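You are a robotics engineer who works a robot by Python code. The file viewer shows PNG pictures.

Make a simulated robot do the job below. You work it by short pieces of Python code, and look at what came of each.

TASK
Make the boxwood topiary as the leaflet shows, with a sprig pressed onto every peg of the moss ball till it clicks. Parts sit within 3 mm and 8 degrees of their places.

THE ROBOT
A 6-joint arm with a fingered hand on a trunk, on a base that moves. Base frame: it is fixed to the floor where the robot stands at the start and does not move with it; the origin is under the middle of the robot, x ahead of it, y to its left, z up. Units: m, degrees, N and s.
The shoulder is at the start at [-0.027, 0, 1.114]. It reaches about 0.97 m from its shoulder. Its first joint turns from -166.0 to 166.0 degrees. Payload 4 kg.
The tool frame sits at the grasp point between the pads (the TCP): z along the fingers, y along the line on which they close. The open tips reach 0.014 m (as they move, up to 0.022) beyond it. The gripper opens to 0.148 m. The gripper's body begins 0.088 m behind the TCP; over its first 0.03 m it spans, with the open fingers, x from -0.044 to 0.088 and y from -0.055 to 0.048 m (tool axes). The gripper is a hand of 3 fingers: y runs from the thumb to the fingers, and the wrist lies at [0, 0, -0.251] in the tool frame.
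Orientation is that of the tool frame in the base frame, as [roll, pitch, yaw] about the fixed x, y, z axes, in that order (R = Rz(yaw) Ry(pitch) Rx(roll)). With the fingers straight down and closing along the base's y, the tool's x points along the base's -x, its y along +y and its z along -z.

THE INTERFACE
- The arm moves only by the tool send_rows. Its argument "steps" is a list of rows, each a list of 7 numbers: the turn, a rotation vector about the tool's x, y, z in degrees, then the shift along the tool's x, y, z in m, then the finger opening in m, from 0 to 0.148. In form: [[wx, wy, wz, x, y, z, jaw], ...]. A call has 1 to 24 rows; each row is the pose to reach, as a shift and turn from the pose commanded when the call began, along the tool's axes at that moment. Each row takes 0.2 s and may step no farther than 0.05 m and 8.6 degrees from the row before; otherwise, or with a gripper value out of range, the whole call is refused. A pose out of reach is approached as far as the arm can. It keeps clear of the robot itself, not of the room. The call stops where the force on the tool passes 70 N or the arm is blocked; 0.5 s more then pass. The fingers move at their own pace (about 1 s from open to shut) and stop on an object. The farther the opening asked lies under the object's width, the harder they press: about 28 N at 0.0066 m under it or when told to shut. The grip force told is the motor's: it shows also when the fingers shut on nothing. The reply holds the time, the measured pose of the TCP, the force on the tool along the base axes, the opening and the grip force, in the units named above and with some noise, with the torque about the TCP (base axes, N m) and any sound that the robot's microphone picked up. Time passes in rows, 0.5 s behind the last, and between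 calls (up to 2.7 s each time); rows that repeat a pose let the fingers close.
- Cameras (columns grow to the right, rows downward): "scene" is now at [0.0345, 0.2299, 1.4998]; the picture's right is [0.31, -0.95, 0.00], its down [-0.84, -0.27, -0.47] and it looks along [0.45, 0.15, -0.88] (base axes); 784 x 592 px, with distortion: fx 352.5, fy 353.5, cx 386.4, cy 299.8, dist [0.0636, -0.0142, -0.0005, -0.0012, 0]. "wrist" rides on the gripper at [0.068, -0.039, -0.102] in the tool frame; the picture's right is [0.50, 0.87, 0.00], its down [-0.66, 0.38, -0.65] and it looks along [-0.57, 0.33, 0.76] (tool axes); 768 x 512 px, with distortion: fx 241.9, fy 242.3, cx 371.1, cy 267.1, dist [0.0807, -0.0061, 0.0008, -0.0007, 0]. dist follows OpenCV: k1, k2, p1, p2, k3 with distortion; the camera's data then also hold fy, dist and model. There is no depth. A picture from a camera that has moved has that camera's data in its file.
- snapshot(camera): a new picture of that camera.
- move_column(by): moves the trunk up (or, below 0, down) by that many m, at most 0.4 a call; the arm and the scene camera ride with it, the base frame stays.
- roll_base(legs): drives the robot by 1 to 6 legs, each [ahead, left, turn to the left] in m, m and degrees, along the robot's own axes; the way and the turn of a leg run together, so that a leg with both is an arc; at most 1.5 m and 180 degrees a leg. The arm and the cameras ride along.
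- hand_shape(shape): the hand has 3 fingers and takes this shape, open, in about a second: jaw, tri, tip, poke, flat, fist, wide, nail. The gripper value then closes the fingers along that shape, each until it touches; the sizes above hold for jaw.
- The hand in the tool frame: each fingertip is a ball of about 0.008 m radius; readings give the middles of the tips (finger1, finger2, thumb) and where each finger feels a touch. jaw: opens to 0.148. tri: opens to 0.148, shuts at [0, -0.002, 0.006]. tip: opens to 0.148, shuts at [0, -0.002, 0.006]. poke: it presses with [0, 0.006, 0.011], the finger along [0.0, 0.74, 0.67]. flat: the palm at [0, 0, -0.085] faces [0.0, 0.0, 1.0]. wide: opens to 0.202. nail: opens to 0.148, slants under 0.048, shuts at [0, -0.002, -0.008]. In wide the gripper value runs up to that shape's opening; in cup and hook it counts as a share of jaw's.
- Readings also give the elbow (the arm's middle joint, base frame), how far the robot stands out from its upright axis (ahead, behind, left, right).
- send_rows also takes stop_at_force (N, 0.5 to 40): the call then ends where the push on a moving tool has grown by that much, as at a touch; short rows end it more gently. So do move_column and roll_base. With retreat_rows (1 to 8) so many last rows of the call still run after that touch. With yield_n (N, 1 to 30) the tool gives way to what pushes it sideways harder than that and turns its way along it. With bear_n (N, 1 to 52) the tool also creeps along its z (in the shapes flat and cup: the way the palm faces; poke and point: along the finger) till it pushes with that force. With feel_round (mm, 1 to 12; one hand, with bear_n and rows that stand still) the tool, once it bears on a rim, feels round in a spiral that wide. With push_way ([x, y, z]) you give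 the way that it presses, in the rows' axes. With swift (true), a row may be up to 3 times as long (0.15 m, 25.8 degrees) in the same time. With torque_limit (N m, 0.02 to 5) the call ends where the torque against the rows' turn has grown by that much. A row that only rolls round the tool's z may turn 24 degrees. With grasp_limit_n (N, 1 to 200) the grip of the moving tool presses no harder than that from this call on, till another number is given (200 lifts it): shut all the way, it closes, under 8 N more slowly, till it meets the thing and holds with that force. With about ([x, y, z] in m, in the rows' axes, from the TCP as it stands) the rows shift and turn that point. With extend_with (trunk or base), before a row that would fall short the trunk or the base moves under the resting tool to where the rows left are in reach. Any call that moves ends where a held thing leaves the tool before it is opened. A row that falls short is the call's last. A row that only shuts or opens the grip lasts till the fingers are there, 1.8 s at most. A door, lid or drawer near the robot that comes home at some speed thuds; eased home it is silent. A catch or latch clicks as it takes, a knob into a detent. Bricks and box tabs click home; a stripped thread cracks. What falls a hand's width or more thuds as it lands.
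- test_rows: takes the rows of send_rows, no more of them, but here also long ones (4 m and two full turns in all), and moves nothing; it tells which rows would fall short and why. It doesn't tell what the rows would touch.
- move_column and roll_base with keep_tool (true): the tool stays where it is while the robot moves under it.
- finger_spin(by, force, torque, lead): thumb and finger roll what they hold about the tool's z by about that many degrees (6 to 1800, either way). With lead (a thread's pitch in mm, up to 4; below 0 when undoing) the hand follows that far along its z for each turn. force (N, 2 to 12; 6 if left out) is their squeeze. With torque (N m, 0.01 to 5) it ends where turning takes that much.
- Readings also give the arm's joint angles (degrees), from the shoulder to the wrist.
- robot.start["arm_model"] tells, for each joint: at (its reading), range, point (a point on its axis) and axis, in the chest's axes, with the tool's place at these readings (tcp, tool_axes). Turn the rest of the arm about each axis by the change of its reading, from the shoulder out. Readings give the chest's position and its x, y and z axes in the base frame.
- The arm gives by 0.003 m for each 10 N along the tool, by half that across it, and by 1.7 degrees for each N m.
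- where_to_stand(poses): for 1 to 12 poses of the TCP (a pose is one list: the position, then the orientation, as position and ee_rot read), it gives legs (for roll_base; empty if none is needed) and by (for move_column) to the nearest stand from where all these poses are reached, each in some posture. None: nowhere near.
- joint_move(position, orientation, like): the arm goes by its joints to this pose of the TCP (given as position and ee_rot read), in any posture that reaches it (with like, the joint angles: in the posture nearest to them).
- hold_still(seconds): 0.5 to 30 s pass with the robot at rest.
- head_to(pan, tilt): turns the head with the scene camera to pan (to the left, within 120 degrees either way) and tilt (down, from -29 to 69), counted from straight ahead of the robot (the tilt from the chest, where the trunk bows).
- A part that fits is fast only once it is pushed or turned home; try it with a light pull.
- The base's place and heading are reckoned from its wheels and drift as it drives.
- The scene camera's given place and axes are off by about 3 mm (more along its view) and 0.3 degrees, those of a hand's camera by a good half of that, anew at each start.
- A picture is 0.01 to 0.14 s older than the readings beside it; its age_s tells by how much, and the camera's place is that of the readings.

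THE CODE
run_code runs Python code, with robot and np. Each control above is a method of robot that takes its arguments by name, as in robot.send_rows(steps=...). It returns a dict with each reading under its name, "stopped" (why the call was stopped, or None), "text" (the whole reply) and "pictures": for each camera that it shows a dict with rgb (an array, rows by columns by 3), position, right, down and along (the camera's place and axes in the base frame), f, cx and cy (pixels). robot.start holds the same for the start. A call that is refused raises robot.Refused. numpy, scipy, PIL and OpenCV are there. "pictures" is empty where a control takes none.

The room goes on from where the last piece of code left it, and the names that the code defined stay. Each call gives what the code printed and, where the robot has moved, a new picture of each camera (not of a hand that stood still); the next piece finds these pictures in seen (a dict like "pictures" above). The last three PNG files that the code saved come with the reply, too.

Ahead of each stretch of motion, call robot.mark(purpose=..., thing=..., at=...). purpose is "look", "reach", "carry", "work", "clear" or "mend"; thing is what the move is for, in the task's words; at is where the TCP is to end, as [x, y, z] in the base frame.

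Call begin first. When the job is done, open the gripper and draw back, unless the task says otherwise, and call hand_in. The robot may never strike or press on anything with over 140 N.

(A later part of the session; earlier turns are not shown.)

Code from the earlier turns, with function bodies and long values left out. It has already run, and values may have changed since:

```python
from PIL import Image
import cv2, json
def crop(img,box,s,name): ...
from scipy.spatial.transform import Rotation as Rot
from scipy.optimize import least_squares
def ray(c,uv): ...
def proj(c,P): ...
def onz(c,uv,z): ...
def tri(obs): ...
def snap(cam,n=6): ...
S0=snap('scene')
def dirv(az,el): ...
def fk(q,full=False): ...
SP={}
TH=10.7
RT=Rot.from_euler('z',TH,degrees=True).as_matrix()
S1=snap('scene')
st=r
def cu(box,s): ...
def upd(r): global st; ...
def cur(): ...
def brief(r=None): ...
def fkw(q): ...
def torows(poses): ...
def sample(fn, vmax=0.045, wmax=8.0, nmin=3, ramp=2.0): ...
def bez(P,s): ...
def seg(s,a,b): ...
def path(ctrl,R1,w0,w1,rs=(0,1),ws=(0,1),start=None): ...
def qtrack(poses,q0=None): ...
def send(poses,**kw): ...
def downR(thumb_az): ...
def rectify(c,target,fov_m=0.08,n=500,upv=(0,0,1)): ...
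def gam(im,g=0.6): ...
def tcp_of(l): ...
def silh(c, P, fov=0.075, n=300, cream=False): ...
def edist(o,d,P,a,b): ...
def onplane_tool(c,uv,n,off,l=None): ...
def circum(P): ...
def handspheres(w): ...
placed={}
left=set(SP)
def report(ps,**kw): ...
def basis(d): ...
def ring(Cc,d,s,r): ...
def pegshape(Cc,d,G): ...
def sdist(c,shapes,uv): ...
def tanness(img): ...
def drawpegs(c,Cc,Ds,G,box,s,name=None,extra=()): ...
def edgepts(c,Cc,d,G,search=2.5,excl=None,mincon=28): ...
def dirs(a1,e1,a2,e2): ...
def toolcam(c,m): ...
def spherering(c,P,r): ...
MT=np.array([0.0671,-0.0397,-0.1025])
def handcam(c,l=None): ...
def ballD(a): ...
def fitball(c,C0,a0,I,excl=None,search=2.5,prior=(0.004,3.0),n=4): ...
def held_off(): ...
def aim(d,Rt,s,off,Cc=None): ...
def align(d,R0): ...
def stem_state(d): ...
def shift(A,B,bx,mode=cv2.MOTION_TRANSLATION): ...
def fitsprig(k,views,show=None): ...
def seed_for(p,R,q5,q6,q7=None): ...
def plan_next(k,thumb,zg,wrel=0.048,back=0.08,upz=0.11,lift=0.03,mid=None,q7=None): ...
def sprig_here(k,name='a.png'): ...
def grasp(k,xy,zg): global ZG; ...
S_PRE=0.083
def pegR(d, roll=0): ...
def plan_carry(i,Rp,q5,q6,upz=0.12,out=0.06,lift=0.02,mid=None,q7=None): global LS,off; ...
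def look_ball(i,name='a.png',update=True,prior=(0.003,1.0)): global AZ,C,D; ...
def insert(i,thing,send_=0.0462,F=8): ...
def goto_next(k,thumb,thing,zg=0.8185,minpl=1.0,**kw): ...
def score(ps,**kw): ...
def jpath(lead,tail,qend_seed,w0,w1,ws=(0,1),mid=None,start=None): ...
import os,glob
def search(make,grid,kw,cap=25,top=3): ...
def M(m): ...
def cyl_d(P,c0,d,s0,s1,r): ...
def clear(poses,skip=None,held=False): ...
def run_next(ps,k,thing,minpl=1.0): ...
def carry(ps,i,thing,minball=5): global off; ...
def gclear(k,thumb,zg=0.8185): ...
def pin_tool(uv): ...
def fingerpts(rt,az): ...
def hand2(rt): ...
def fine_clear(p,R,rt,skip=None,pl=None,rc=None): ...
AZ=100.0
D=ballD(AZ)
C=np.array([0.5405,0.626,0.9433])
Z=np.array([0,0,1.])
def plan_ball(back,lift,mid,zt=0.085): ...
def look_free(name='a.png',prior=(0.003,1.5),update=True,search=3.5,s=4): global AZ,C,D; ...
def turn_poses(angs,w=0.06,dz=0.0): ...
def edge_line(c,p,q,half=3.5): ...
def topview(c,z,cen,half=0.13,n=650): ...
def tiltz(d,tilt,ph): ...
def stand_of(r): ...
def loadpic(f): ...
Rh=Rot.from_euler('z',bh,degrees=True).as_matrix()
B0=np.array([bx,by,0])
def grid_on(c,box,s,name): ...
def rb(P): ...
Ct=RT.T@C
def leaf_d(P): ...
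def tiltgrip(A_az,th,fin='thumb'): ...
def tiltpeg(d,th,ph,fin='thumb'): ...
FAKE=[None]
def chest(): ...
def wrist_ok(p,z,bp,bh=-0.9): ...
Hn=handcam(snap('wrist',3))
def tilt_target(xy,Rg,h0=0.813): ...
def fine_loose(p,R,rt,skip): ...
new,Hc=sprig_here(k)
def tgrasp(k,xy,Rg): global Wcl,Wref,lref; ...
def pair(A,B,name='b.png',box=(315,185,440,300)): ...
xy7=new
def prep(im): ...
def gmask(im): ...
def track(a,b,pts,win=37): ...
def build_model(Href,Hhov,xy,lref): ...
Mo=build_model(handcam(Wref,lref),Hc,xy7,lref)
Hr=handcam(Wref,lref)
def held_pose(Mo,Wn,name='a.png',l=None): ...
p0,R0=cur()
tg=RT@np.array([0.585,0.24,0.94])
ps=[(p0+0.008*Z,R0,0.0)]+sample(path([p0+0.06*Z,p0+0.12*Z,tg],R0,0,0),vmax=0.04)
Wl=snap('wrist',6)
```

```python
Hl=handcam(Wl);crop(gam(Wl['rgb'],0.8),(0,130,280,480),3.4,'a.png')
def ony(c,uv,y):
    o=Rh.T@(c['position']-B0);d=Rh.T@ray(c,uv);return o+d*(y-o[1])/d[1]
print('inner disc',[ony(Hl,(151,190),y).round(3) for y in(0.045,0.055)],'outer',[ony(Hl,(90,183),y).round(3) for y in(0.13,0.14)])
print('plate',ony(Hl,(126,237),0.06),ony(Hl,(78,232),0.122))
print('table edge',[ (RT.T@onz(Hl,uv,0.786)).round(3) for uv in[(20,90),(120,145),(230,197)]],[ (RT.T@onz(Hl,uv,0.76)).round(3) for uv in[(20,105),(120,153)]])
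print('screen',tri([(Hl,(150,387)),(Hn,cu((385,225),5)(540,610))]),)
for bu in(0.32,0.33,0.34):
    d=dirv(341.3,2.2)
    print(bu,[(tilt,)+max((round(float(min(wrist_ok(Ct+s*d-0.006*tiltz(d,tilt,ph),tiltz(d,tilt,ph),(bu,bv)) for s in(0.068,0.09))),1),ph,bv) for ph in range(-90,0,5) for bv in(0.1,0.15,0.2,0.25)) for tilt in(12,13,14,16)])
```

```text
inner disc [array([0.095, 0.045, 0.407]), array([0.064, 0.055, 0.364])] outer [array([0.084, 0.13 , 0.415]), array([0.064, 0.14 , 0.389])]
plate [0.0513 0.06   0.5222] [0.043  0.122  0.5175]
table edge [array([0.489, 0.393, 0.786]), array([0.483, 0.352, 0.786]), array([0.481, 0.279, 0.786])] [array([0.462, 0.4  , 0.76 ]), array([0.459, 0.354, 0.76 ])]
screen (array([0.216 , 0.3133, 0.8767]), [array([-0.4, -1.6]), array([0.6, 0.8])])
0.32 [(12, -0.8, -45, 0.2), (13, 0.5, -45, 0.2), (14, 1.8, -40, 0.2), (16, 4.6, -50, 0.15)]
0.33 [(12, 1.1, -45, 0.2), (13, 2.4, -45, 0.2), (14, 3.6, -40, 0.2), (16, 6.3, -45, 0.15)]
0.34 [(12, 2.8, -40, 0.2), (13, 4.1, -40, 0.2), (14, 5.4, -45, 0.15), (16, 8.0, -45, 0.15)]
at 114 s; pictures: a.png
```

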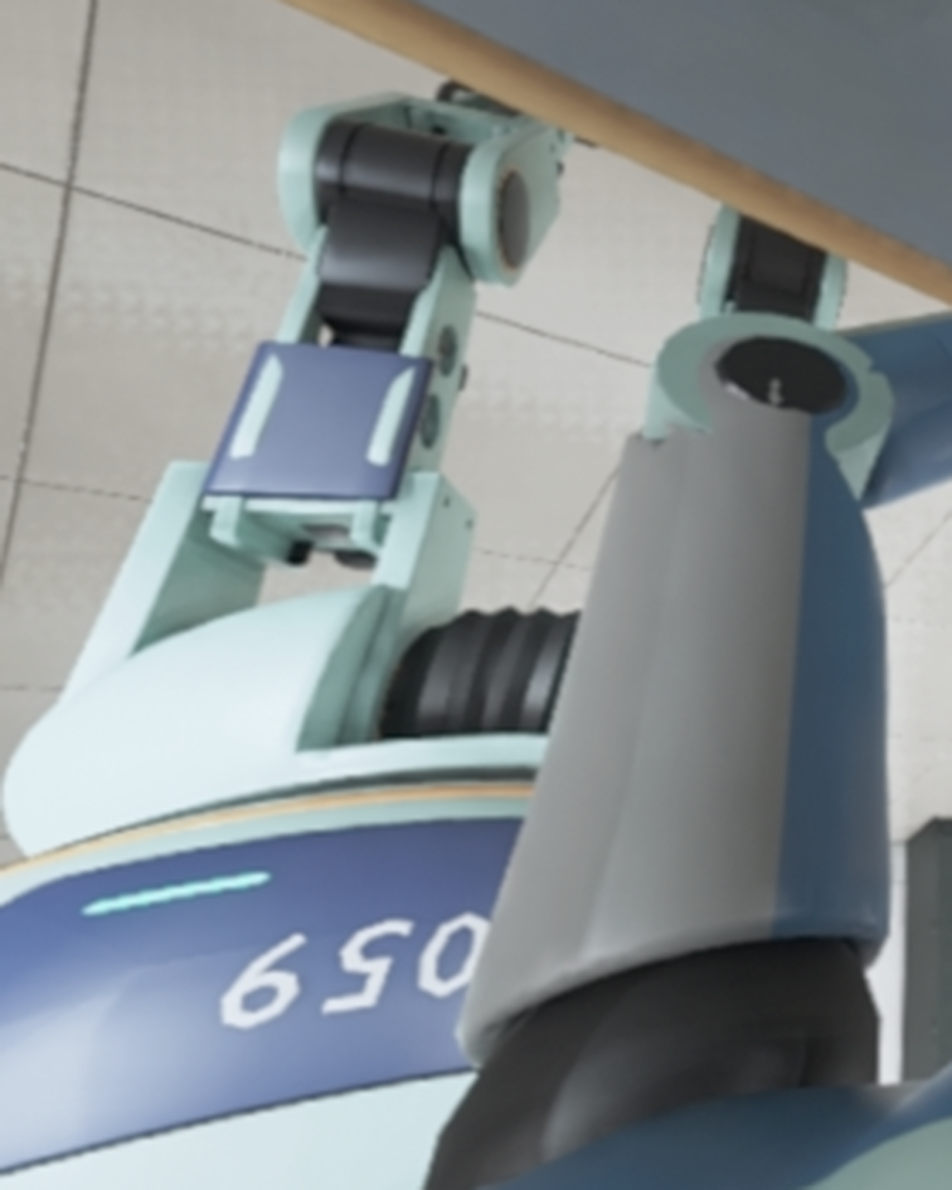

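```python
a=cu((0,130),3.4);b=cu((385,225),5)
for u_,v_ in[((87,912),(288,652)),((268,879),(366,636)),((262,990),(416,700))]:
    P,e=tri([(Hl,a(*u_)),(Hn,b(*v_))]);print(rb(P),e)
crop(gam(S1['rgb'],0.7),(180,420,520,570),4,'a.png')
def onu(c,uv,u):
    o=RT.T@c['position'];d=RT.T@ray(c,uv);return o+d*(u-o[0])/d[0]
for row in range(440,560,6): print(row,onu(S1,(260,row),0.475).round(3),S1['rgb'][row,260])
```

```text
[0.116 0.045 0.848] [array([-0. , -0.2]), array([0. , 0.1])]
[0.123 0.01  0.849] [array([0. , 0.3]), array([-0.1, -0.2])]
[ 0.131 -0.002  0.885] [array([-0.1, -0.4]), array([0.1, 0.2])]
440 [0.475 0.694 0.805] [111  89  62]
446 [0.475 0.7   0.78 ] [132 111  78]
452 [0.475 0.706 0.753] [74 57 37]
458 [0.475 0.712 0.726] [95 77 55]
464 [0.475 0.718 0.697] [113  94  68]
470 [0.475 0.725 0.667] [94 75 54]
476 [0.475 0.732 0.636] [99 80 57]
482 [0.475 0.739 0.603] [100  80  55]
488 [0.475 0.747 0.568] [50 48 44]
494 [0.475 0.755 0.532] [51 55 58]
500 [0.475 0.763 0.494] [38 36 33]
506 [0.475 0.772 0.454] [88 71 51]
512 [0.475 0.782 0.412] [80 62 42]
518 [0.475 0.792 0.367] [81 63 44]
524 [0.475 0.802 0.32 ] [84 66 46]
530 [0.475 0.813 0.27 ] [82 64 43]
536 [0.475 0.825 0.217] [90 73 52]
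542 [0.475 0.837 0.16 ] [90 72 52]
548 [0.475 0.851 0.1  ] [81 63 44]
554 [0.475 0.865 0.036] [82 78 70]
at 114 s; pictures: a.png
```

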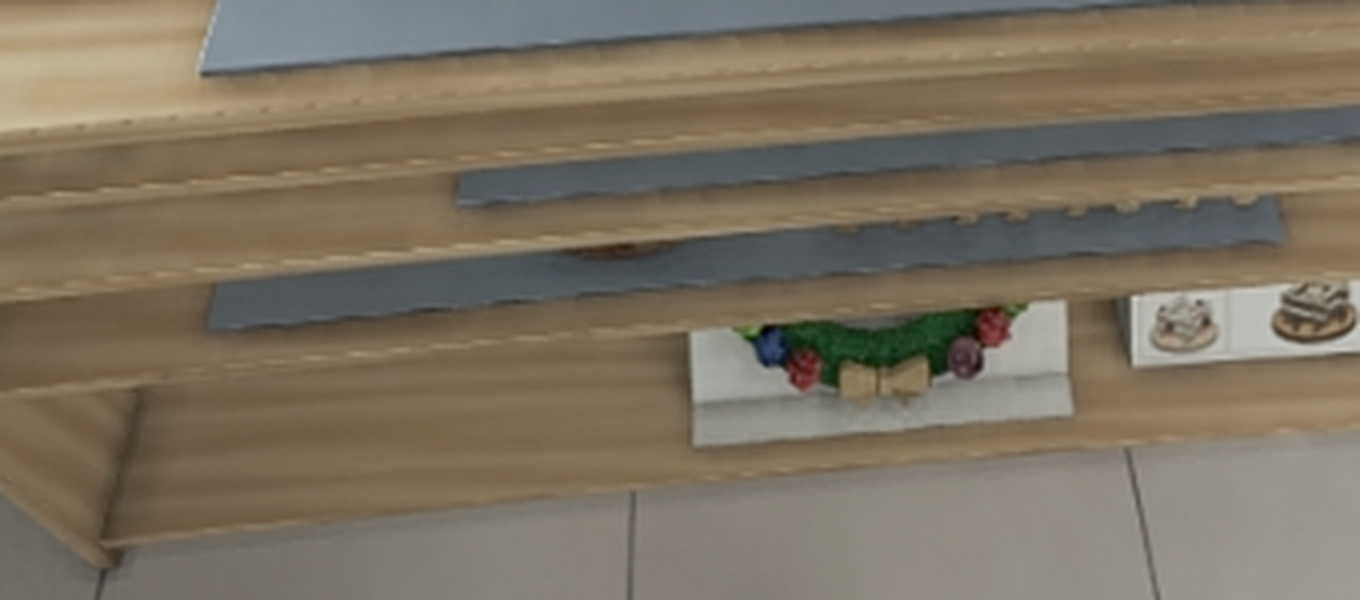

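```python
def leg_to(bu,bv,hd):
    x,y,h=st['robot x, y, heading'];d=RT@np.array([bu,bv,0])-[x,y,0];t=hd+TH-h
    v=Rot.from_euler('z',-(h+t/2),degrees=True).as_matrix()@d;s=np.sinc(np.radians(t/2)/np.pi)
    return [float(v[0]/s),float(v[1]/s),float(t)]
lg=leg_to(0.322,0.195,-0.7);print(lg)
r=upd(robot.roll_base(legs=[lg]));print(r['text'])
```

```text
[0.22349967421262207, -0.10930261540053678, -15.8]
t: 119.5
position: [0.6607, 0.2617, 0.94]
ee_rot: [162.1, -0.4, 14.7]
ft_force: [0.4, -0.3, 0.0]
torque: [-0.01, -0.02, 0.0]
gripper_width: 0.0367
finger_force: 15.1
shape: jaw
fingertips: [[0.0217, 0.0132, 0.0048], [-0.0218, 0.0123, 0.0057], [0.0001, -0.0236, 0.0049]]
touch: [[0.0172, 0.0112, 0.0039], [-0.0169, 0.0094, 0.0054], [-0.0006, -0.0194, 0.0059]]
joint angles: [10.1, 33.9, 0.0, 107.9, -30.2, 35.6, 107.8]
elbow: [0.4134, 0.3091, 1.441]
trunk travel left (down, up): [-0.317, 0.0]
robot x, y, heading: [0.1644, 0.2741, 17.5]
stands out: [0.568, 0.26, 0.357, 0.26]
chest position: [0.1295, 0.2648, 1.1715]
chest axes: [[0.9514, 0.3005, -0.0668], [-0.3012, 0.9536, 0.0], [0.0637, 0.0201, 0.9978]]
head pan, tilt: [-20.0, 42.0]
stops so far: 1
stopped in leg 1: the robot was blocked (the scanner: something stands in the base's way); the commanded pose is now the measured one
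at 120 s; pictures: scene, wrist
```

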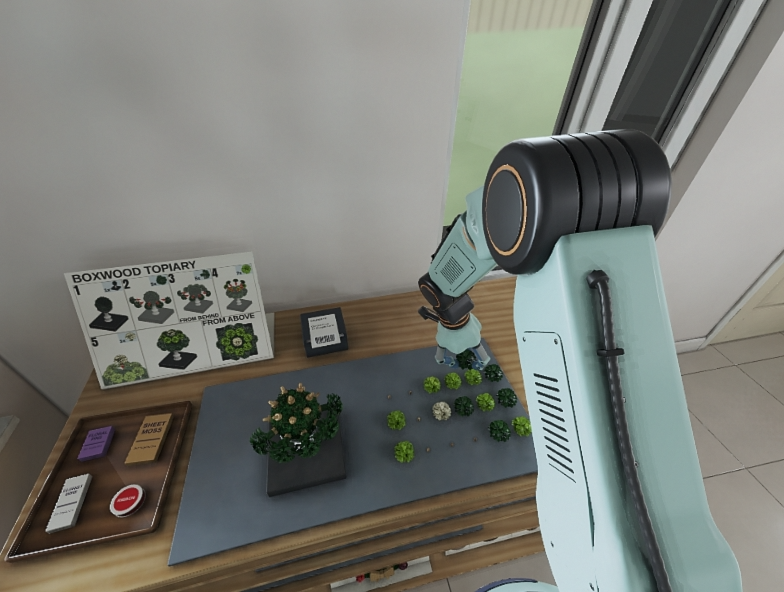

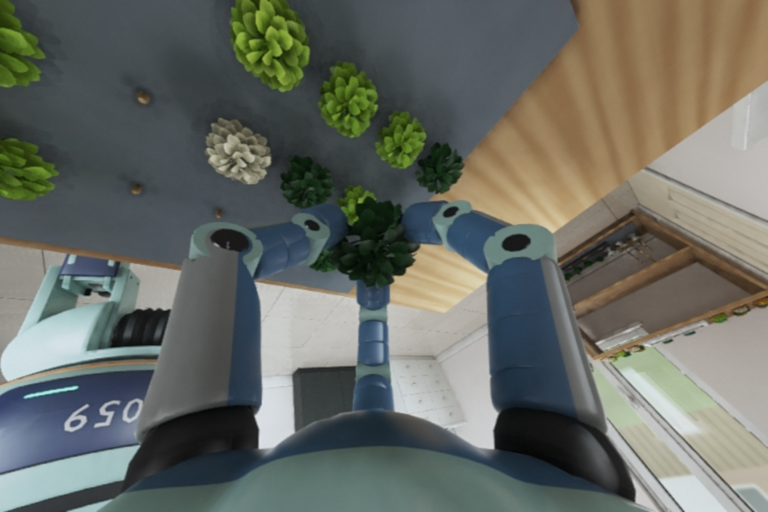

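```python
x_,y_,h_=st['robot x, y, heading'];print(RT.T@np.array([x_,y_,0]),h_-TH)
def need(az,bu,bv,hd,phs,smax=0.09,mm=1.0):
    d=dirv(az,2.2)
    for tilt in np.arange(0,60,1.):
        m,ph=max((min(wrist_ok(Ct+s*d-0.006*tiltz(d,tilt,ph),tiltz(d,tilt,ph),(bu,bv),hd) for s in(0.068,smax)),ph) for ph in phs)
        if m>mm: return (bv,int(tilt),ph)
    return (bv,None)
for hd in(0,30,-30):
    print(hd,341,[need(341.3,0.212,bv,hd,range(-80,1,10)) for bv in(0.1,0.2,0.25,0.3,0.4,0.5)])
    print(hd,17,[need(17.3,0.215,bv,hd,range(0,81,10)) for bv in(0.55,0.65,0.7,0.75,0.8,0.85)])
for az,bvs in[(305.3,(0.1,0.15,0.2,0.25,0.3)),(53.3,(0.65,0.7,0.75,0.8,0.85,0.9)),(89.3,(0.45,0.55,0.65,0.75))]:
    print(az,[need(az,0.213,bv,0,range(-90,91,15),0.1) for bv in bvs])
for az in(76.4,25,333.6,282,231,179,128):
    d=dirv(az,46);print(az,[(bv,round(float(min(wrist_ok(Ct+s*d,-d,(0.213,bv)) for s in(0.078,0.108))))) for bv in(0.15,0.2,0.3,0.4,0.5,0.6,0.7,0.8)])
print(RT.T@onz(S1,(122,560),0),RT.T@onz(S1,(130,505),0),RT.T@onz(S1,(150,400),0),RT.T@onz(S0,(0,560),0),RT.T@onz(S0,(146,322),0))
```

```text
[0.2124 0.2388 0.    ] 6.800000000000001
0 341 [(0.1, 37, -60), (0.2, 32, -60), (0.25, 31, -50), (0.3, 32, -50), (0.4, 34, -40), (0.5, 39, -30)]
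0 17 [(0.55, 38, 30), (0.65, 34, 40), (0.7, 33, 40), (0.75, 32, 50), (0.8, 31, 50), (0.85, 33, 60)]
30 341 [(0.1, 36, -60), (0.2, 31, -60), (0.25, 31, -50), (0.3, 31, -50), (0.4, 34, -40), (0.5, 39, -20)]
30 17 [(0.55, 38, 30), (0.65, 34, 40), (0.7, 32, 40), (0.75, 31, 50), (0.8, 31, 50), (0.85, 32, 60)]
-30 341 [(0.1, 37, -60), (0.2, 32, -60), (0.25, 31, -50), (0.3, 32, -50), (0.4, 35, -40), (0.5, 39, -30)]
-30 17 [(0.55, 39, 30), (0.65, 35, 40), (0.7, 33, 40), (0.75, 32, 50), (0.8, 32, 50), (0.85, 33, 60)]
305.3 [(0.1, 0, 90), (0.15, 0, 90), (0.2, 0, 90), (0.25, 0, 90), (0.3, 3, -45)]
53.3 [(0.65, 10, 45), (0.7, 6, 45), (0.75, 3, 45), (0.8, 1, 45), (0.85, 0, 90), (0.9, 0, 90)]
89.3 [(0.45, 1, 45), (0.55, 0, 90), (0.65, 0, 90), (0.75, 0, 90)]
76.4 [(0.15, -99), (0.2, -99), (0.3, 11), (0.4, 24), (0.5, 34), (0.6, 42), (0.7, 41), (0.8, 42)]
25 [(0.15, -99), (0.2, -99), (0.3, -99), (0.4, -1), (0.5, 7), (0.6, 11), (0.7, 13), (0.8, 12)]
333.6 [(0.15, 9), (0.2, 12), (0.3, 14), (0.4, 13), (0.5, 9), (0.6, 3), (0.7, -99), (0.8, -99)]
282 [(0.15, 44), (0.2, 42), (0.3, 40), (0.4, 42), (0.5, 38), (0.6, 29), (0.7, 18), (0.8, -99)]
231 [(0.15, 10), (0.2, 6), (0.3, 1), (0.4, 3), (0.5, 10), (0.6, 21), (0.7, 35), (0.8, 43)]
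179 [(0.15, 26), (0.2, 17), (0.3, 3), (0.4, -8), (0.5, -14), (0.6, -12), (0.7, -3), (0.8, 11)]
128 [(0.15, 32), (0.2, 38), (0.3, 42), (0.4, 26), (0.5, 14), (0.6, 6), (0.7, 2), (0.8, 4)]
[0.5195 1.3418 0.    ] [0.6952 1.3941 0.    ] [ 1.1603  1.5088 -0.    ] [-0.2505  1.4627  0.    ] [0.6249 1.3917 0.    ]
at 120 s; pictures: none, as the robot has not moved
```

```python
def planeview(c,z,u0,u1,v0,v1,res=0.002):
    U_,V_=np.meshgrid(np.arange(u1,u0,-res),np.arange(v1,v0,-res),indexing='ij');P=U_[...,None]*RT[:,0]+V_[...,None]*RT[:,1]+z*Z
    uv=proj(c,P.reshape(-1,3)).reshape(*U_.shape,2).astype(np.float32);return cv2.remap(c['rgb'],uv[...,0],uv[...,1],cv2.INTER_CUBIC)
PIN={k:SP[k][:2].copy() for k in SP}
def find_pins(c,ks,rad=0.02):
    out={}
    for k in ks:
        P=np.r_[PIN[k],0.7915];uv=proj(c,P)
        if not(10<uv[0]<758 and 10<uv[1]<502): continue
        im,T,U=rectify(c,P,2*rad,160);f=cv2.GaussianBlur(im.astype(np.float32),(0,0),1.5);m=((f[...,0]-f[...,2])/(f.sum(2)/3+15)>0.2)&(f[...,0]>f[...,1]*1.08)
        n,lab,stt,cen=cv2.connectedComponentsWithStats(m.astype(np.uint8));A=(0.0055/(2*rad/160))**2
        c_=[i for i in range(1,n) if 0.5*A<stt[i,4]<2.2*A]
        if len(c_)==1: out[k]=onz(c,U(*cen[c_[0]]),0.7915)[:2]
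    return out
gone=[k for k in SP if k not in left]
refs=[find_pins(c,gone,0.012) for c in(Hl,Hr,Hc,Hn)]
for o_ in refs: print({k:((v-PIN[k])*1000).round(1).tolist() for k,v in o_.items()})
Hq=handcam(snap('wrist',4));now_=find_pins(Hq,gone);print('now',{k:((v-PIN[k])*1000).round(1).tolist() for k,v in now_.items()})
stem,ax=held_pose(Mo,Hq,None)
def fitR(R0,ax,d):
    a=R0@ax;v=np.cross(a,d);return Rot.from_rotvec(v/np.linalg.norm(v)*np.arctan2(np.linalg.norm(v),a@d)).as_matrix()@R0
FAKE[0]=(0.215,0.76,6.8)
for roll in(0,30,90,120,-30):
    Rp=fitR(pegR(D[0],roll),ax,D[0]);p=C+0.05*D[0]-Rp@stem
    print(roll,fine_clear(p,Rp,0.026,0),fine_clear(p,Rp,0.031,0),seed_for(p,Rp,100,-95).round(0),seed_for(p,Rp,-80,95).round(0),(RT.T@(p-0.251*Rp[:,2])).round(3))
FAKE[0]=None
print('sill',[ (RT.T@onz(S1,(110,330),z)).round(2) for z in(0.7,0.8,0.9)],RT.T@tri([(S1,(111,331)),(loadpic('pics/'+sorted(os.path.basename(f) for f in glob.glob('pics/*_scene.json'))[0]),(106,148))])[0])
```

```text
{(1, 1): [1.0, -0.5], (2, 1): [0.1, -0.7], (2, 2): [-0.0, -0.7], (2, 3): [-0.1, -0.3]}
{(2, 1): [-0.8, 0.8], (2, 2): [-0.9, 0.5]}
{(2, 1): [-0.6, 0.0], (2, 2): [-0.6, -0.1]}
{(0, 0): [1.6, -3.7], (0, 1): [1.9, -3.6], (1, 1): [1.2, -4.4], (2, 1): [0.5, -3.9], (2, 2): [0.7, -4.0]}
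now {(1, 1): [-3.2, 0.7], (2, 1): [-3.6, 0.4], (2, 2): [-3.2, 0.5]}
tracked 36 err 1.7 rot [-5.4 -3.3 -0.5] shift [ 2.2 -0.8 -2.2] stem(img) [-0.8 -2.6 28. ] stem [-1.3 -4.  27.6] axis [ 0.063  0.217 -0.974] slant 13.1 r 0.0194
0 (np.float64(9.9), np.float64(13.4)) (np.float64(7.5), np.float64(14.6)) [ -2.  67.  92. 111. -98.  74.] [  -2.   67.   92.  -69.   98. -106.] [0.709 0.837 0.94 ]
30 (np.float64(15.1), np.float64(3.2)) (np.float64(14.0), np.float64(1.8)) [ -2.  63.  95. 113. -92. 102.] [ -2.  63.  95. -67.  92. -78.] [0.71  0.836 0.97 ]
90 (np.float64(18.9), np.float64(1.7)) (np.float64(16.9), np.float64(0.1)) [ -3.  54. 107. 107. -80. 165.] [ -3.  54. 107. -73.  79. -15.] [0.669 0.834 1.013]
120 (np.float64(16.7), np.float64(8.8)) (np.float64(15.9), np.float64(9.6)) [  -4.   53.  113.  100.  -77. -160.] [ -4.  53. 113. -80.  77.  20.] [0.638 0.835 1.013]
-30 (np.float64(15.4), np.float64(2.0)) (np.float64(14.3), np.float64(0.6)) [  -3.   70.   93.  107. -102.   47.] [  -3.   70.   93.  -73.  102. -133.] [0.693 0.838 0.914]
sill [array([0.94, 1.25, 0.7 ]), array([0.84, 1.15, 0.8 ]), array([0.73, 1.06, 0.9 ])] [0.9926 1.2959 0.643 ]
at 120 s; pictures: none, as the robot has not moved
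```

```python
def move_world(dxy,dth=0.0,about=None):
    global C,AZ,D
    about=C[:2].copy() if about is None else np.array(about);Rz=Rot.from_euler('z',dth,degrees=True).as_matrix()[:2,:2]
    f=lambda P:Rz@(P[:2]-about)+about+dxy
    for k in SP: SP[k]=np.r_[f(SP[k]),SP[k][2]];PIN[k]=f(PIN[k])
    C=np.r_[f(C),C[2]];AZ+=dth;D=ballD(AZ)
    for j in placed: placed[j]=C+0.073*D[j]
C=np.array([0.541,0.626,0.9433]);move_world(np.array([-0.003,0.001]))
p0,R0=cur()
ps=sample(path([p0+0.135*Z],R0,0,0),vmax=0.04);print(qtrack(ps)[-1].round(0))
robot.mark(purpose="carry",thing="dark sprig for the left side peg",at=[float(v) for v in C+0.078*D[0]])
send(ps);brief()
lg=leg_to(0.213,0.76,6.8);print(lg)
r=upd(robot.roll_base(legs=[lg]));print(r['text'])
```

```text
[ 10.  21. 103. -22.  52.  96.   0.]
t: 121.2 | position: [0.6599, 0.2628, 1.0759] | ee_rot: [162.1, -0.4, 14.7] | ft_force: [-0.6, 0.4, 0.7] | torque: [-0.04, 0.0, -0.02] | gripper_width: 0.0362 | finger_force: 14.8 | fingertips: [[0.0217, 0.0132, 0.0048], [-0.0209, 0.0142, 0.0058], [0.0003, -0.0227, 0.0053]] | touch: [[0.0172, 0.0106, 0.0041], [-0.0175, 0.0103, 0.0048], [-0.0002, -0.0181, 0.0057]] | joint angles: [10.3, 20.5, 0.0, 103.3, -21.8, 51.8, 96.2] | joints allow a turn about the tool's z of: [70.0, -270.0] | stops so far: 1
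[0.06227414279250327, 0.5174559581500968, 0.0]
t: 126.0
position: [0.5649, 0.7654, 1.0759]
ee_rot: [162.1, -0.4, 14.8]
ft_force: [-0.5, -0.4, -0.8]
torque: [0.0, 0.01, -0.03]
gripper_width: 0.0362
finger_force: 14.6
shape: jaw
fingertips: [[0.0208, 0.0128, 0.0053], [-0.0217, 0.0129, 0.0042], [0.0003, -0.0227, 0.0053]]
touch: [[0.0172, 0.0113, 0.0051], [-0.0172, 0.0112, 0.0054], [0.0004, -0.0182, 0.0059]]
joint angles: [10.3, 20.5, 0.0, 103.3, -21.9, 51.8, 96.3]
elbow: [0.2449, 0.8012, 1.4947]
trunk travel left (down, up): [-0.317, 0.0]
robot x, y, heading: [0.0663, 0.7742, 17.6]
stands out: [0.568, 0.26, 0.358, 0.26]
chest position: [0.032, 0.7656, 1.1718]
chest axes: [[0.9511, 0.3015, -0.067], [-0.3023, 0.9532, -0.0005], [0.0637, 0.0207, 0.9978]]
head pan, tilt: [-20.0, 42.0]
stops so far: 1
at 126 s; pictures: scene, wrist
```

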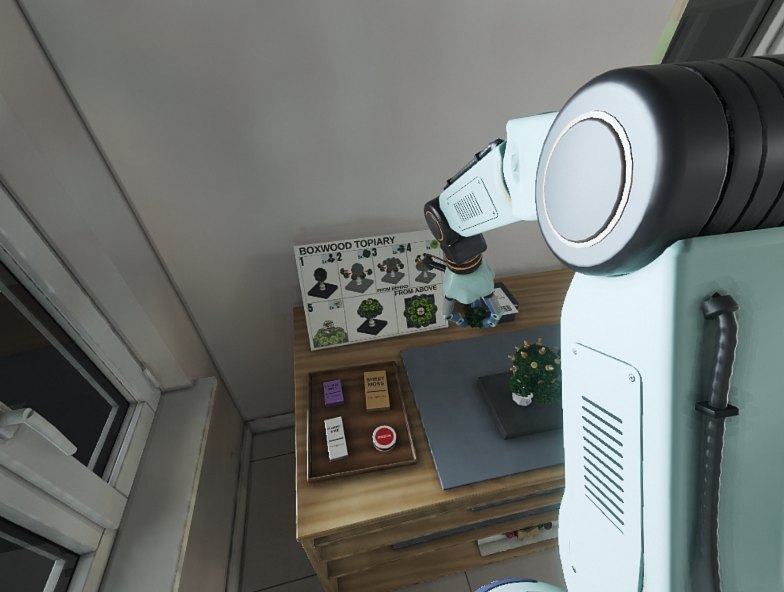

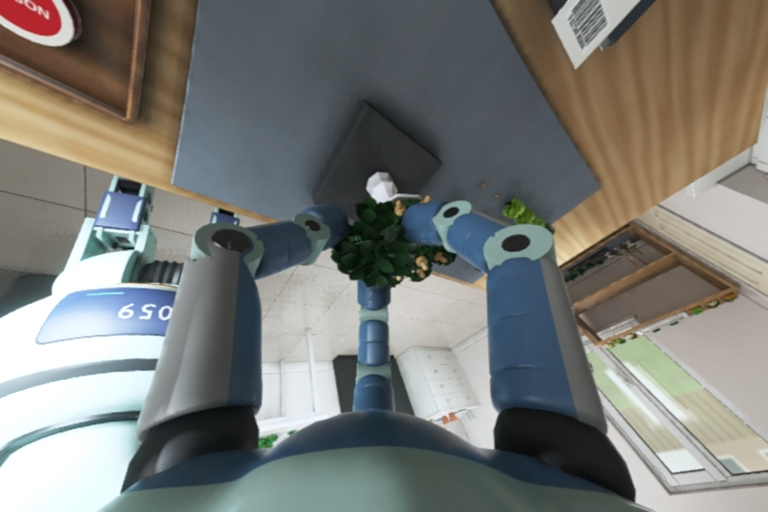

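```python
def plate(Cc,az,z,h=0.079):
    Rz=Rot.from_euler('z',az-90,degrees=True).as_matrix();return np.array([[h,h,0],[h,-h,0],[-h,-h,0],[-h,h,0],[h,h,0]])@Rz.T+[Cc[0],Cc[1],z]
def show_plate(c,name,half=0.13,n=650):
    im=gam(topview(c,0.809,C,half,n),0.5).copy();q=(plate(C,AZ,0.809)-C)@RT;xy=np.c_[-q[:,1],-q[:,0]]/(2*half)*(n-1)+(n-1)/2
    cv2.polylines(im,[np.round(xy*16).astype(np.int32)],True,(255,0,0),1,cv2.LINE_AA,4)
    if name: Image.fromarray(im).save(name)
    return im
Hq=handcam(snap('wrist',6));Sq=snap('scene')
Image.fromarray(np.hstack([show_plate(Hq,None),show_plate(Sq,None)])).save('a.png')
print({k:((v-PIN[k])*1000).round(1).tolist() for k,v in find_pins(Hq,gone,0.03).items()})
```

```text
{(0, 0): [1.5, -12.5], (0, 1): [1.3, -11.1]}
at 126 s; pictures: a.png
```

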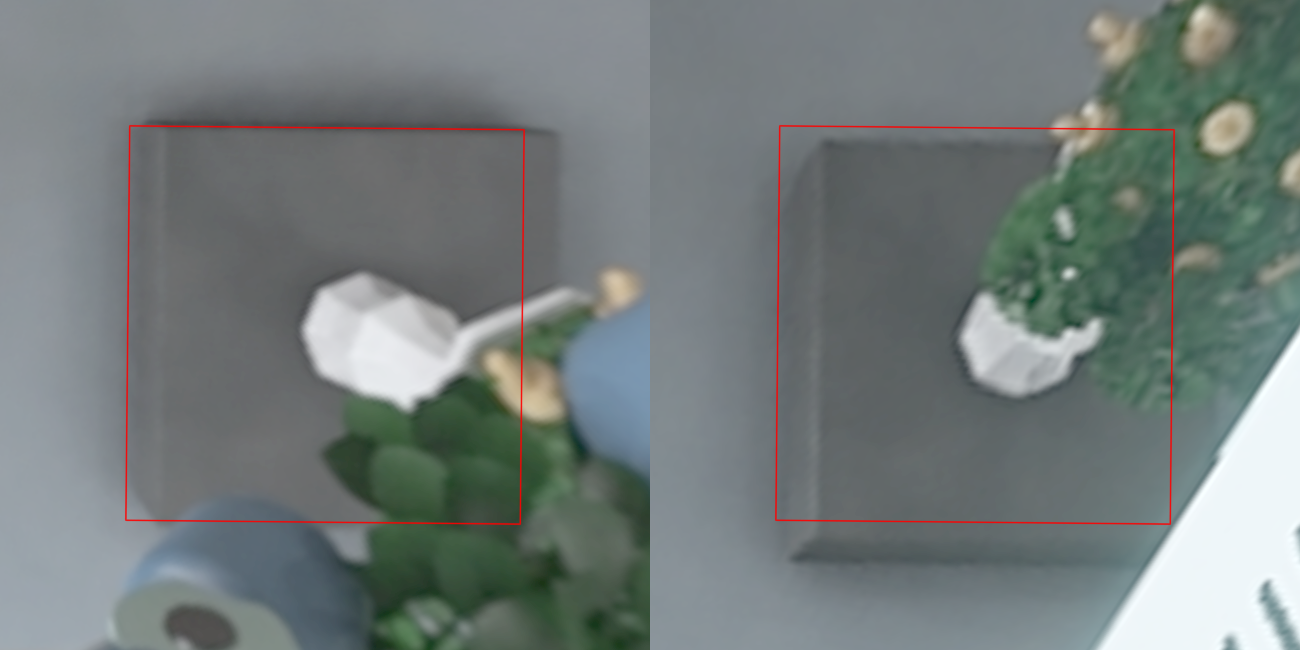

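```python
move_world(np.array([0.0015,-0.0132]))
stem,ax=held_pose(Mo,Hq,None)
def aim2(d,Rt,s): return C+s*d-Rt@stem
def stem_state(d):
    p,Rr=cur();e=p+Rr@stem-C;s=e@d;return round(float(s*1000),1),(Rr.T@(e-s*d)*1000).round(1),round(float(np.degrees(np.arccos(min(1,(Rr@ax)@d)))),1)
def plan_to_peg(i,Rp,q5,q6,lead,out=0.05,lift=0.03,mid=None,spre=S_PRE,q7=None):
    p0,R0=cur();d=D[i];pre=aim2(d,Rp,spre)
    fn=jpath([(p0+np.array(v),R0) for v in lead],[(pre+out*d+lift*Z,Rp),(pre+0.015*d,Rp),(pre,Rp)],seed_for(pre,Rp,q5,q6,q7),0,0,mid=mid)
    return sample(fn,vmax=0.04)
def armclear(ps):
    # wrist, forearm and elbow against the leaflet, the box, the ball and the table
    out=[];cp,cR=chest()
    for q,(p,R,w) in zip(qtrack(ps),ps):
        pp,RR,P,A=fk(q[:6],True);P=P@cR.T+cp;L=np.r_[np.linspace(P[1],P[2],6),np.linspace(P[2],P[4],7)];H=handspheres(0.05);Pp=np.r_[L,H[:,:3]@R.T+p];r_=np.r_[[0.06]*13,H[:,3]]
        out.append([(leaf_d(Pp@RT+WSH)-r_).min(),(np.linalg.norm(L-C,axis=1)-0.09-0.06).min(),(L[6:,2]-0.06-0.83).min()])
    return (np.array(out)*1000).round()
def set_wsh():
    global WSH
    WSH=np.array([0.6491,0.5146,0])-(RT.T@C)*[1,1,0]
set_wsh()
Rp=fitR(pegR(D[0],0),ax,D[0])
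ps=plan_to_peg(0,Rp,110,-98,[0.01*RT[:,1],0.03*RT[:,1]],out=0.04,lift=0.05);report(ps,held=True);print(armclear(ps).min(0))
```

```text
tracked 30 err 1.88 rot [-5.8 -1.7 -0.7] shift [ 3.2 -0.7 -2.7] stem(img) [ 0.8 -2.4 27.5] stem [-1.2 -3.  27.3] axis [ 0.038  0.21  -0.977] slant 12.3 r 0.0195
[[ 10  20 104 -20  50  97   0 121 135 399 259]
 [ 12  19 106 -16  46  96   0 121 133 401 256]
 [ 14  16 110 -11  40  95   0 120 129 400 253]
 [ 16  15 114  -5  33  94   0 118 124 399 249]
 [ 18  13 119   2  26  93   0 117 119 398 245]
 [ 19  12 123   9  18  92   0 115 113 395 241]
 [ 19  11 128  16  10  91   0 111 108 392 237]
 [ 18  10 132  24   1  89   0 107 104 388 231]
 [ 15  11 136  34  -9  87   0 101 100 382 222]
 [ 11  13 139  44 -20  85   0  95  95 376 213]
 [  6  16 140  54 -31  83   0  89  89 370 204]
 [  1  21 139  63 -41  82   0  82  83 364 192]
 [ -3  26 137  71 -50  80   0  76  76 358 181]
 [ -7  31 134  78 -58  79   0  71  70 352 170]
 [ -9  37 129  84 -65  78   0  65  64 346 160]
 [-10  42 124  90 -72  77   0  60  58 340 149]
 [-11  48 119  96 -78  76   0  54  52 334 139]
 [-10  53 112 101 -84  75   0  48  46 328 128]
 [ -9  57 105 106 -89  74   0  43  40 322 118]
 [ -8  62  98 110 -94  73   0  36  33 315 107]
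 [ -6  65  93 113 -97  73   0  30  28 308  98]
 [ -5  66  91 113 -98  73   0  22  22 298  93]]
[214. 206.  58.]
at 126 s; pictures: none, as the robot has not moved
```

```python
stem=np.array([-0.0012,-0.0033,0.0275]);ax=np.array([0.05,0.213,-0.976]);ax/=np.linalg.norm(ax)
Rp=fitR(pegR(D[0],0),ax,D[0])
ps=plan_to_peg(0,Rp,110,-98,[0.01*RT[:,1],0.03*RT[:,1]],out=0.04,lift=0.05)
t_=robot.test_rows(steps=torows(ps))['text'];assert t_.startswith('every'),t_
robot.mark(purpose="carry",thing="dark sprig for the left side peg",at=[float(v) for v in aim2(D[0],Rp,0.05)])
send(ps);brief()
off=(stem+0.024*ax)[:2];LS=0.029
Hc=look_ball(0,prior=(0.004,1.5));print(stem_state(D[0]))
held_pose(Mo,Hc,None)
def scene_stem(i,name='b.png',S_=None):
    S_=S_ or snap('scene',10);p,Rr=cur();e=p+Rr@stem;a_=Rr@ax
    im,T,U=rectify(S_,C+0.07*D[i],0.11,770);im=gam(im,0.6).copy()
    for A_,B_,cl_ in[(C+0.05*D[i],C+0.0604*D[i],(0,255,255)),(e,e+0.012*a_,(255,0,0))]+[(C+0.05*D[j],C+0.0604*D[j],(0,255,255)) for j in range(10,18)]:
        cv2.polylines(im,[np.round(T(np.array([A_,B_]))*16).astype(np.int32)],False,cl_,1,cv2.LINE_AA,4)
    Image.fromarray(im).save(name);return S_
scene_stem(0);
```

```text
t: 130.9 | position: [0.5198, 0.7217, 0.9463] | ee_rot: [33.1, -89.3, 54.7] | ft_force: [0.1, 0.0, -1.2] | torque: [0.03, 0.0, 0.04] | gripper_width: 0.0358 | finger_force: 14.9 | fingertips: [[0.0208, 0.0128, 0.0053], [-0.0217, 0.0129, 0.0042], [0.0003, -0.0227, 0.0053]] | touch: [[0.017, 0.0112, 0.0038], [-0.017, 0.0098, 0.0048], [0.0, -0.019, 0.0067]] | joint angles: [-5.1, 66.4, 0.0, 91.7, 113.4, -98.3, 73.2] | joints allow a turn about the tool's z of: [90.0, -240.0] | stops so far: 1
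ball [  0.5376   0.6152   0.9437 101.3031] rms 1.55 {0: 21, 8: 26, 9: 36, 10: 44, 11: 38, 15: 11, 16: 25, 17: 16}
ball [ 0.5364  0.6149  0.9434 99.9939] rms 0.42 {0: 12, 8: 48, 9: 36, 10: 46, 11: 33, 15: 20, 16: 28, 17: 59}
dC [-3.1  1.1  0.1] dAZ -0.14
(80.5, array([-1.1,  0.4,  0. ]), 0.2)
tracked 14 err 2.37 rot [-7.1 -2.1 -0.4] shift [ 1.9 -1.4 -1. ] stem(img) [-0.6 -2.5 29.3] stem [-1.3 -3.2 29.1] axis [ 0.043  0.189 -0.981] slant 11.2 r 0.0193
at 131 s; pictures: scene, wrist, a.png, b.png
```

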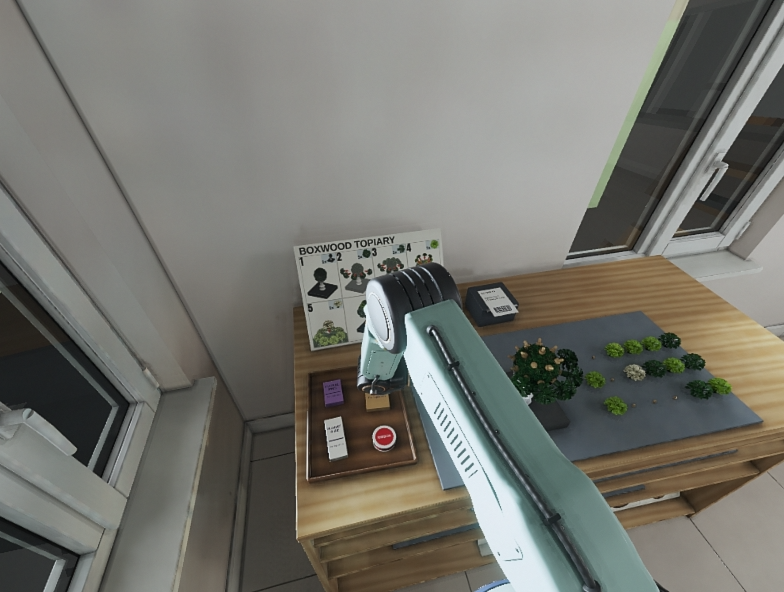

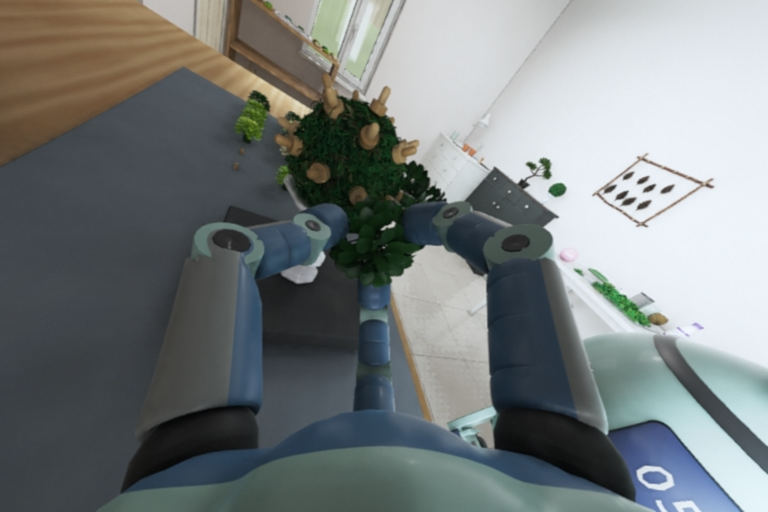

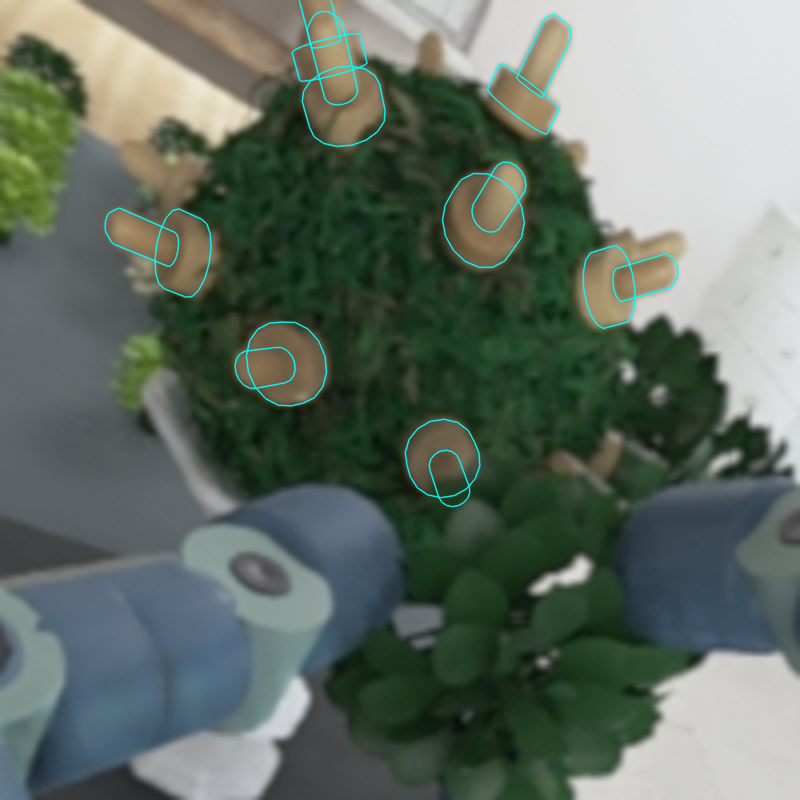

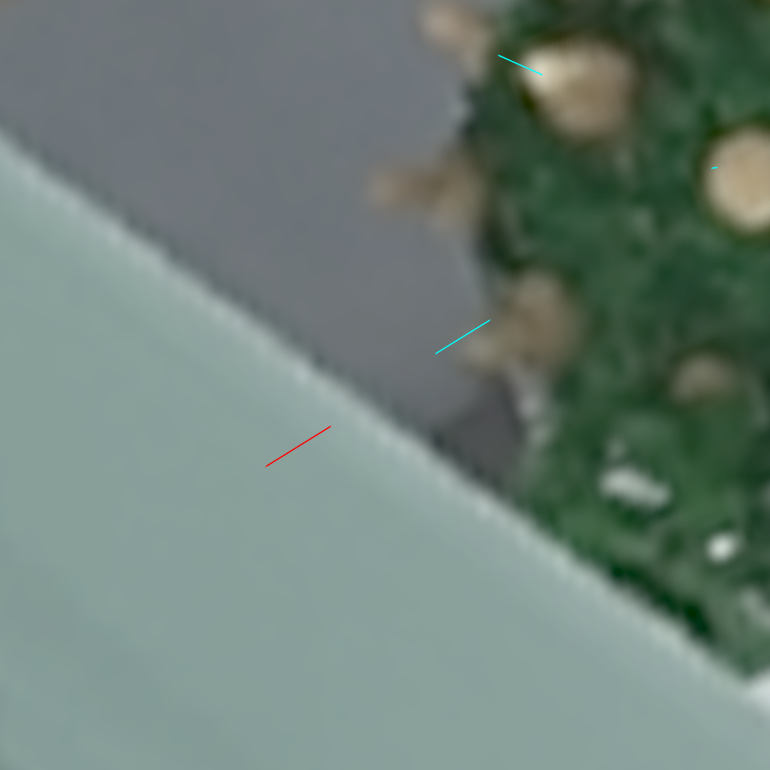

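```python
def insert(i,thing,send_=0.046,F=8,mis=None):
    d=D[i];p0,R0=cur();Rt=fitR(R0,ax,d) if mis is None else mis;s0=stem_state(d)[0]/1000
    ss=list(np.linspace(s0,0.0645,max(2,int(np.ceil((s0-0.0645)/0.005))+1))[1:])+[0.062]+list(np.linspace(0.0605,send_,11))+[send_]
    ps=[(aim2(d,Rt,s)-0.0003*Z,Rt,0.0) for s in ss]
    robot.mark(purpose="work",thing=thing+" onto its peg",at=[float(v) for v in aim2(d,Rt,0.05)])
    send(ps,stop_at_force=F);brief();f=np.array(st.get('mean force',st['ft_force']))
    print('stem',stem_state(d),'axial',round(float(f@d),1),'side (tool)',(cur()[1].T@(f-(f@d)*d)).round(1))
    return 'snap' in st['text']
ok=insert(0,"dark sprig");print(ok)
```

```text
t: 134.1 | position: [0.5259, 0.695, 0.9469] | ee_rot: [24.1, -89.0, 63.4] | ft_force: [-0.8, -0.2, -4.1] | torque: [0.13, -0.05, -0.05] | gripper_width: 0.0358 | finger_force: 15.2 | fingertips: [[0.0208, 0.0128, 0.0053], [-0.0217, 0.0129, 0.0042], [0.0008, -0.0238, 0.0057]] | touch: [[0.0161, 0.0107, 0.0044], [-0.0171, 0.0098, 0.0046], [0.0001, -0.0185, 0.0061]] | joint angles: [-2.2, 66.4, 0.0, 92.1, 111.1, -97.6, 73.2] | joints allow a turn about the tool's z of: [90.0, -240.0] | stops so far: 1 | stopped in row 14: the force on the tool changed by as much as was asked; the commanded pose now lies on the row's line, as far along as the tool got
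stem (53.2, array([ 0.7, -0.8, -0.1]), 0.3) axial -0.2 side (tool) [-4.1  0.8 -0. ]
False
at 134 s; pictures: scene, wrist
```

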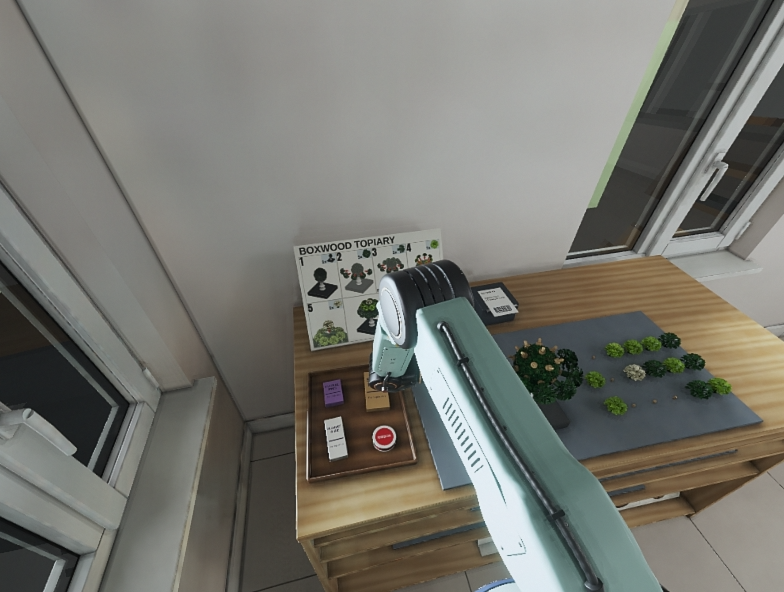

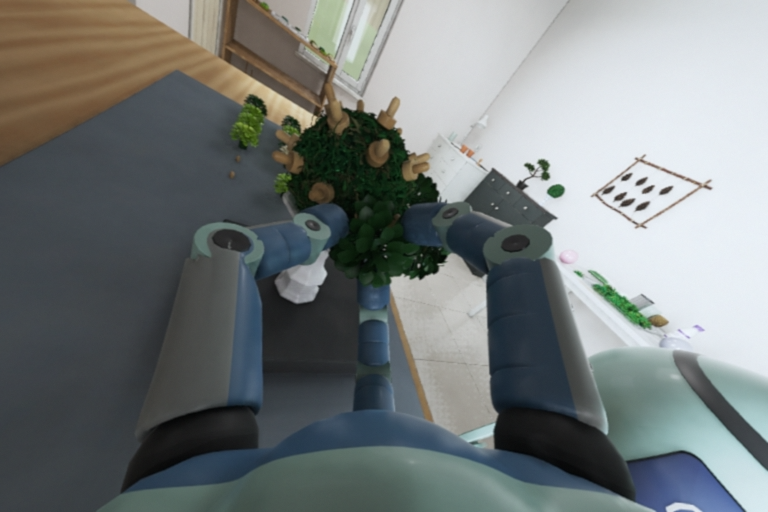

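```python
def press_on(i,dist,side=np.zeros(3),F=10,step=0.0013):
    d=D[i];p0,R0=cur();n=max(2,int(np.ceil(dist/step)))
    ps=[(p0+side-d*dist*j/n,R0,0.0) for j in range(1,n+1)];ps+=[ps[-1]]
    send(ps,stop_at_force=F);brief();f=np.array(st.get('mean force',st['ft_force']))
    print('stem',stem_state(d),'axial',round(float(f@d),1),'side',(f-(f@d)*d).round(1))
    return 'snap' in st['text']
ok=press_on(0,0.0075,np.array([-0.0002,0,-0.0014]));print(ok)
```

```text
t: 135.6 | position: [0.526, 0.6908, 0.9447] | ee_rot: [20.4, -88.8, 67.2] | ft_force: [-4.0, 4.1, -1.6] | torque: [0.07, 0.01, 0.01] | gripper_width: 0.0358 | finger_force: 15.1 | fingertips: [[0.0208, 0.0128, 0.0053], [-0.0217, 0.0129, 0.0042], [0.0007, -0.0231, 0.0048]] | touch: [[0.017, 0.0111, 0.0039], [-0.0175, 0.0098, 0.0053], [0.0004, -0.0193, 0.0056]] | joint angles: [-1.6, 66.6, 0.0, 92.1, 110.5, -97.4, 73.3] | joints allow a turn about the tool's z of: [90.0, -240.0] | heard: snap | stops so far: 1
stem (49.0, array([-1.2, -0.2, -0.1]), 0.4) axial 4.7 side [-3.2 -0.5 -1.8]
True
at 136 s; pictures: scene, wrist
```

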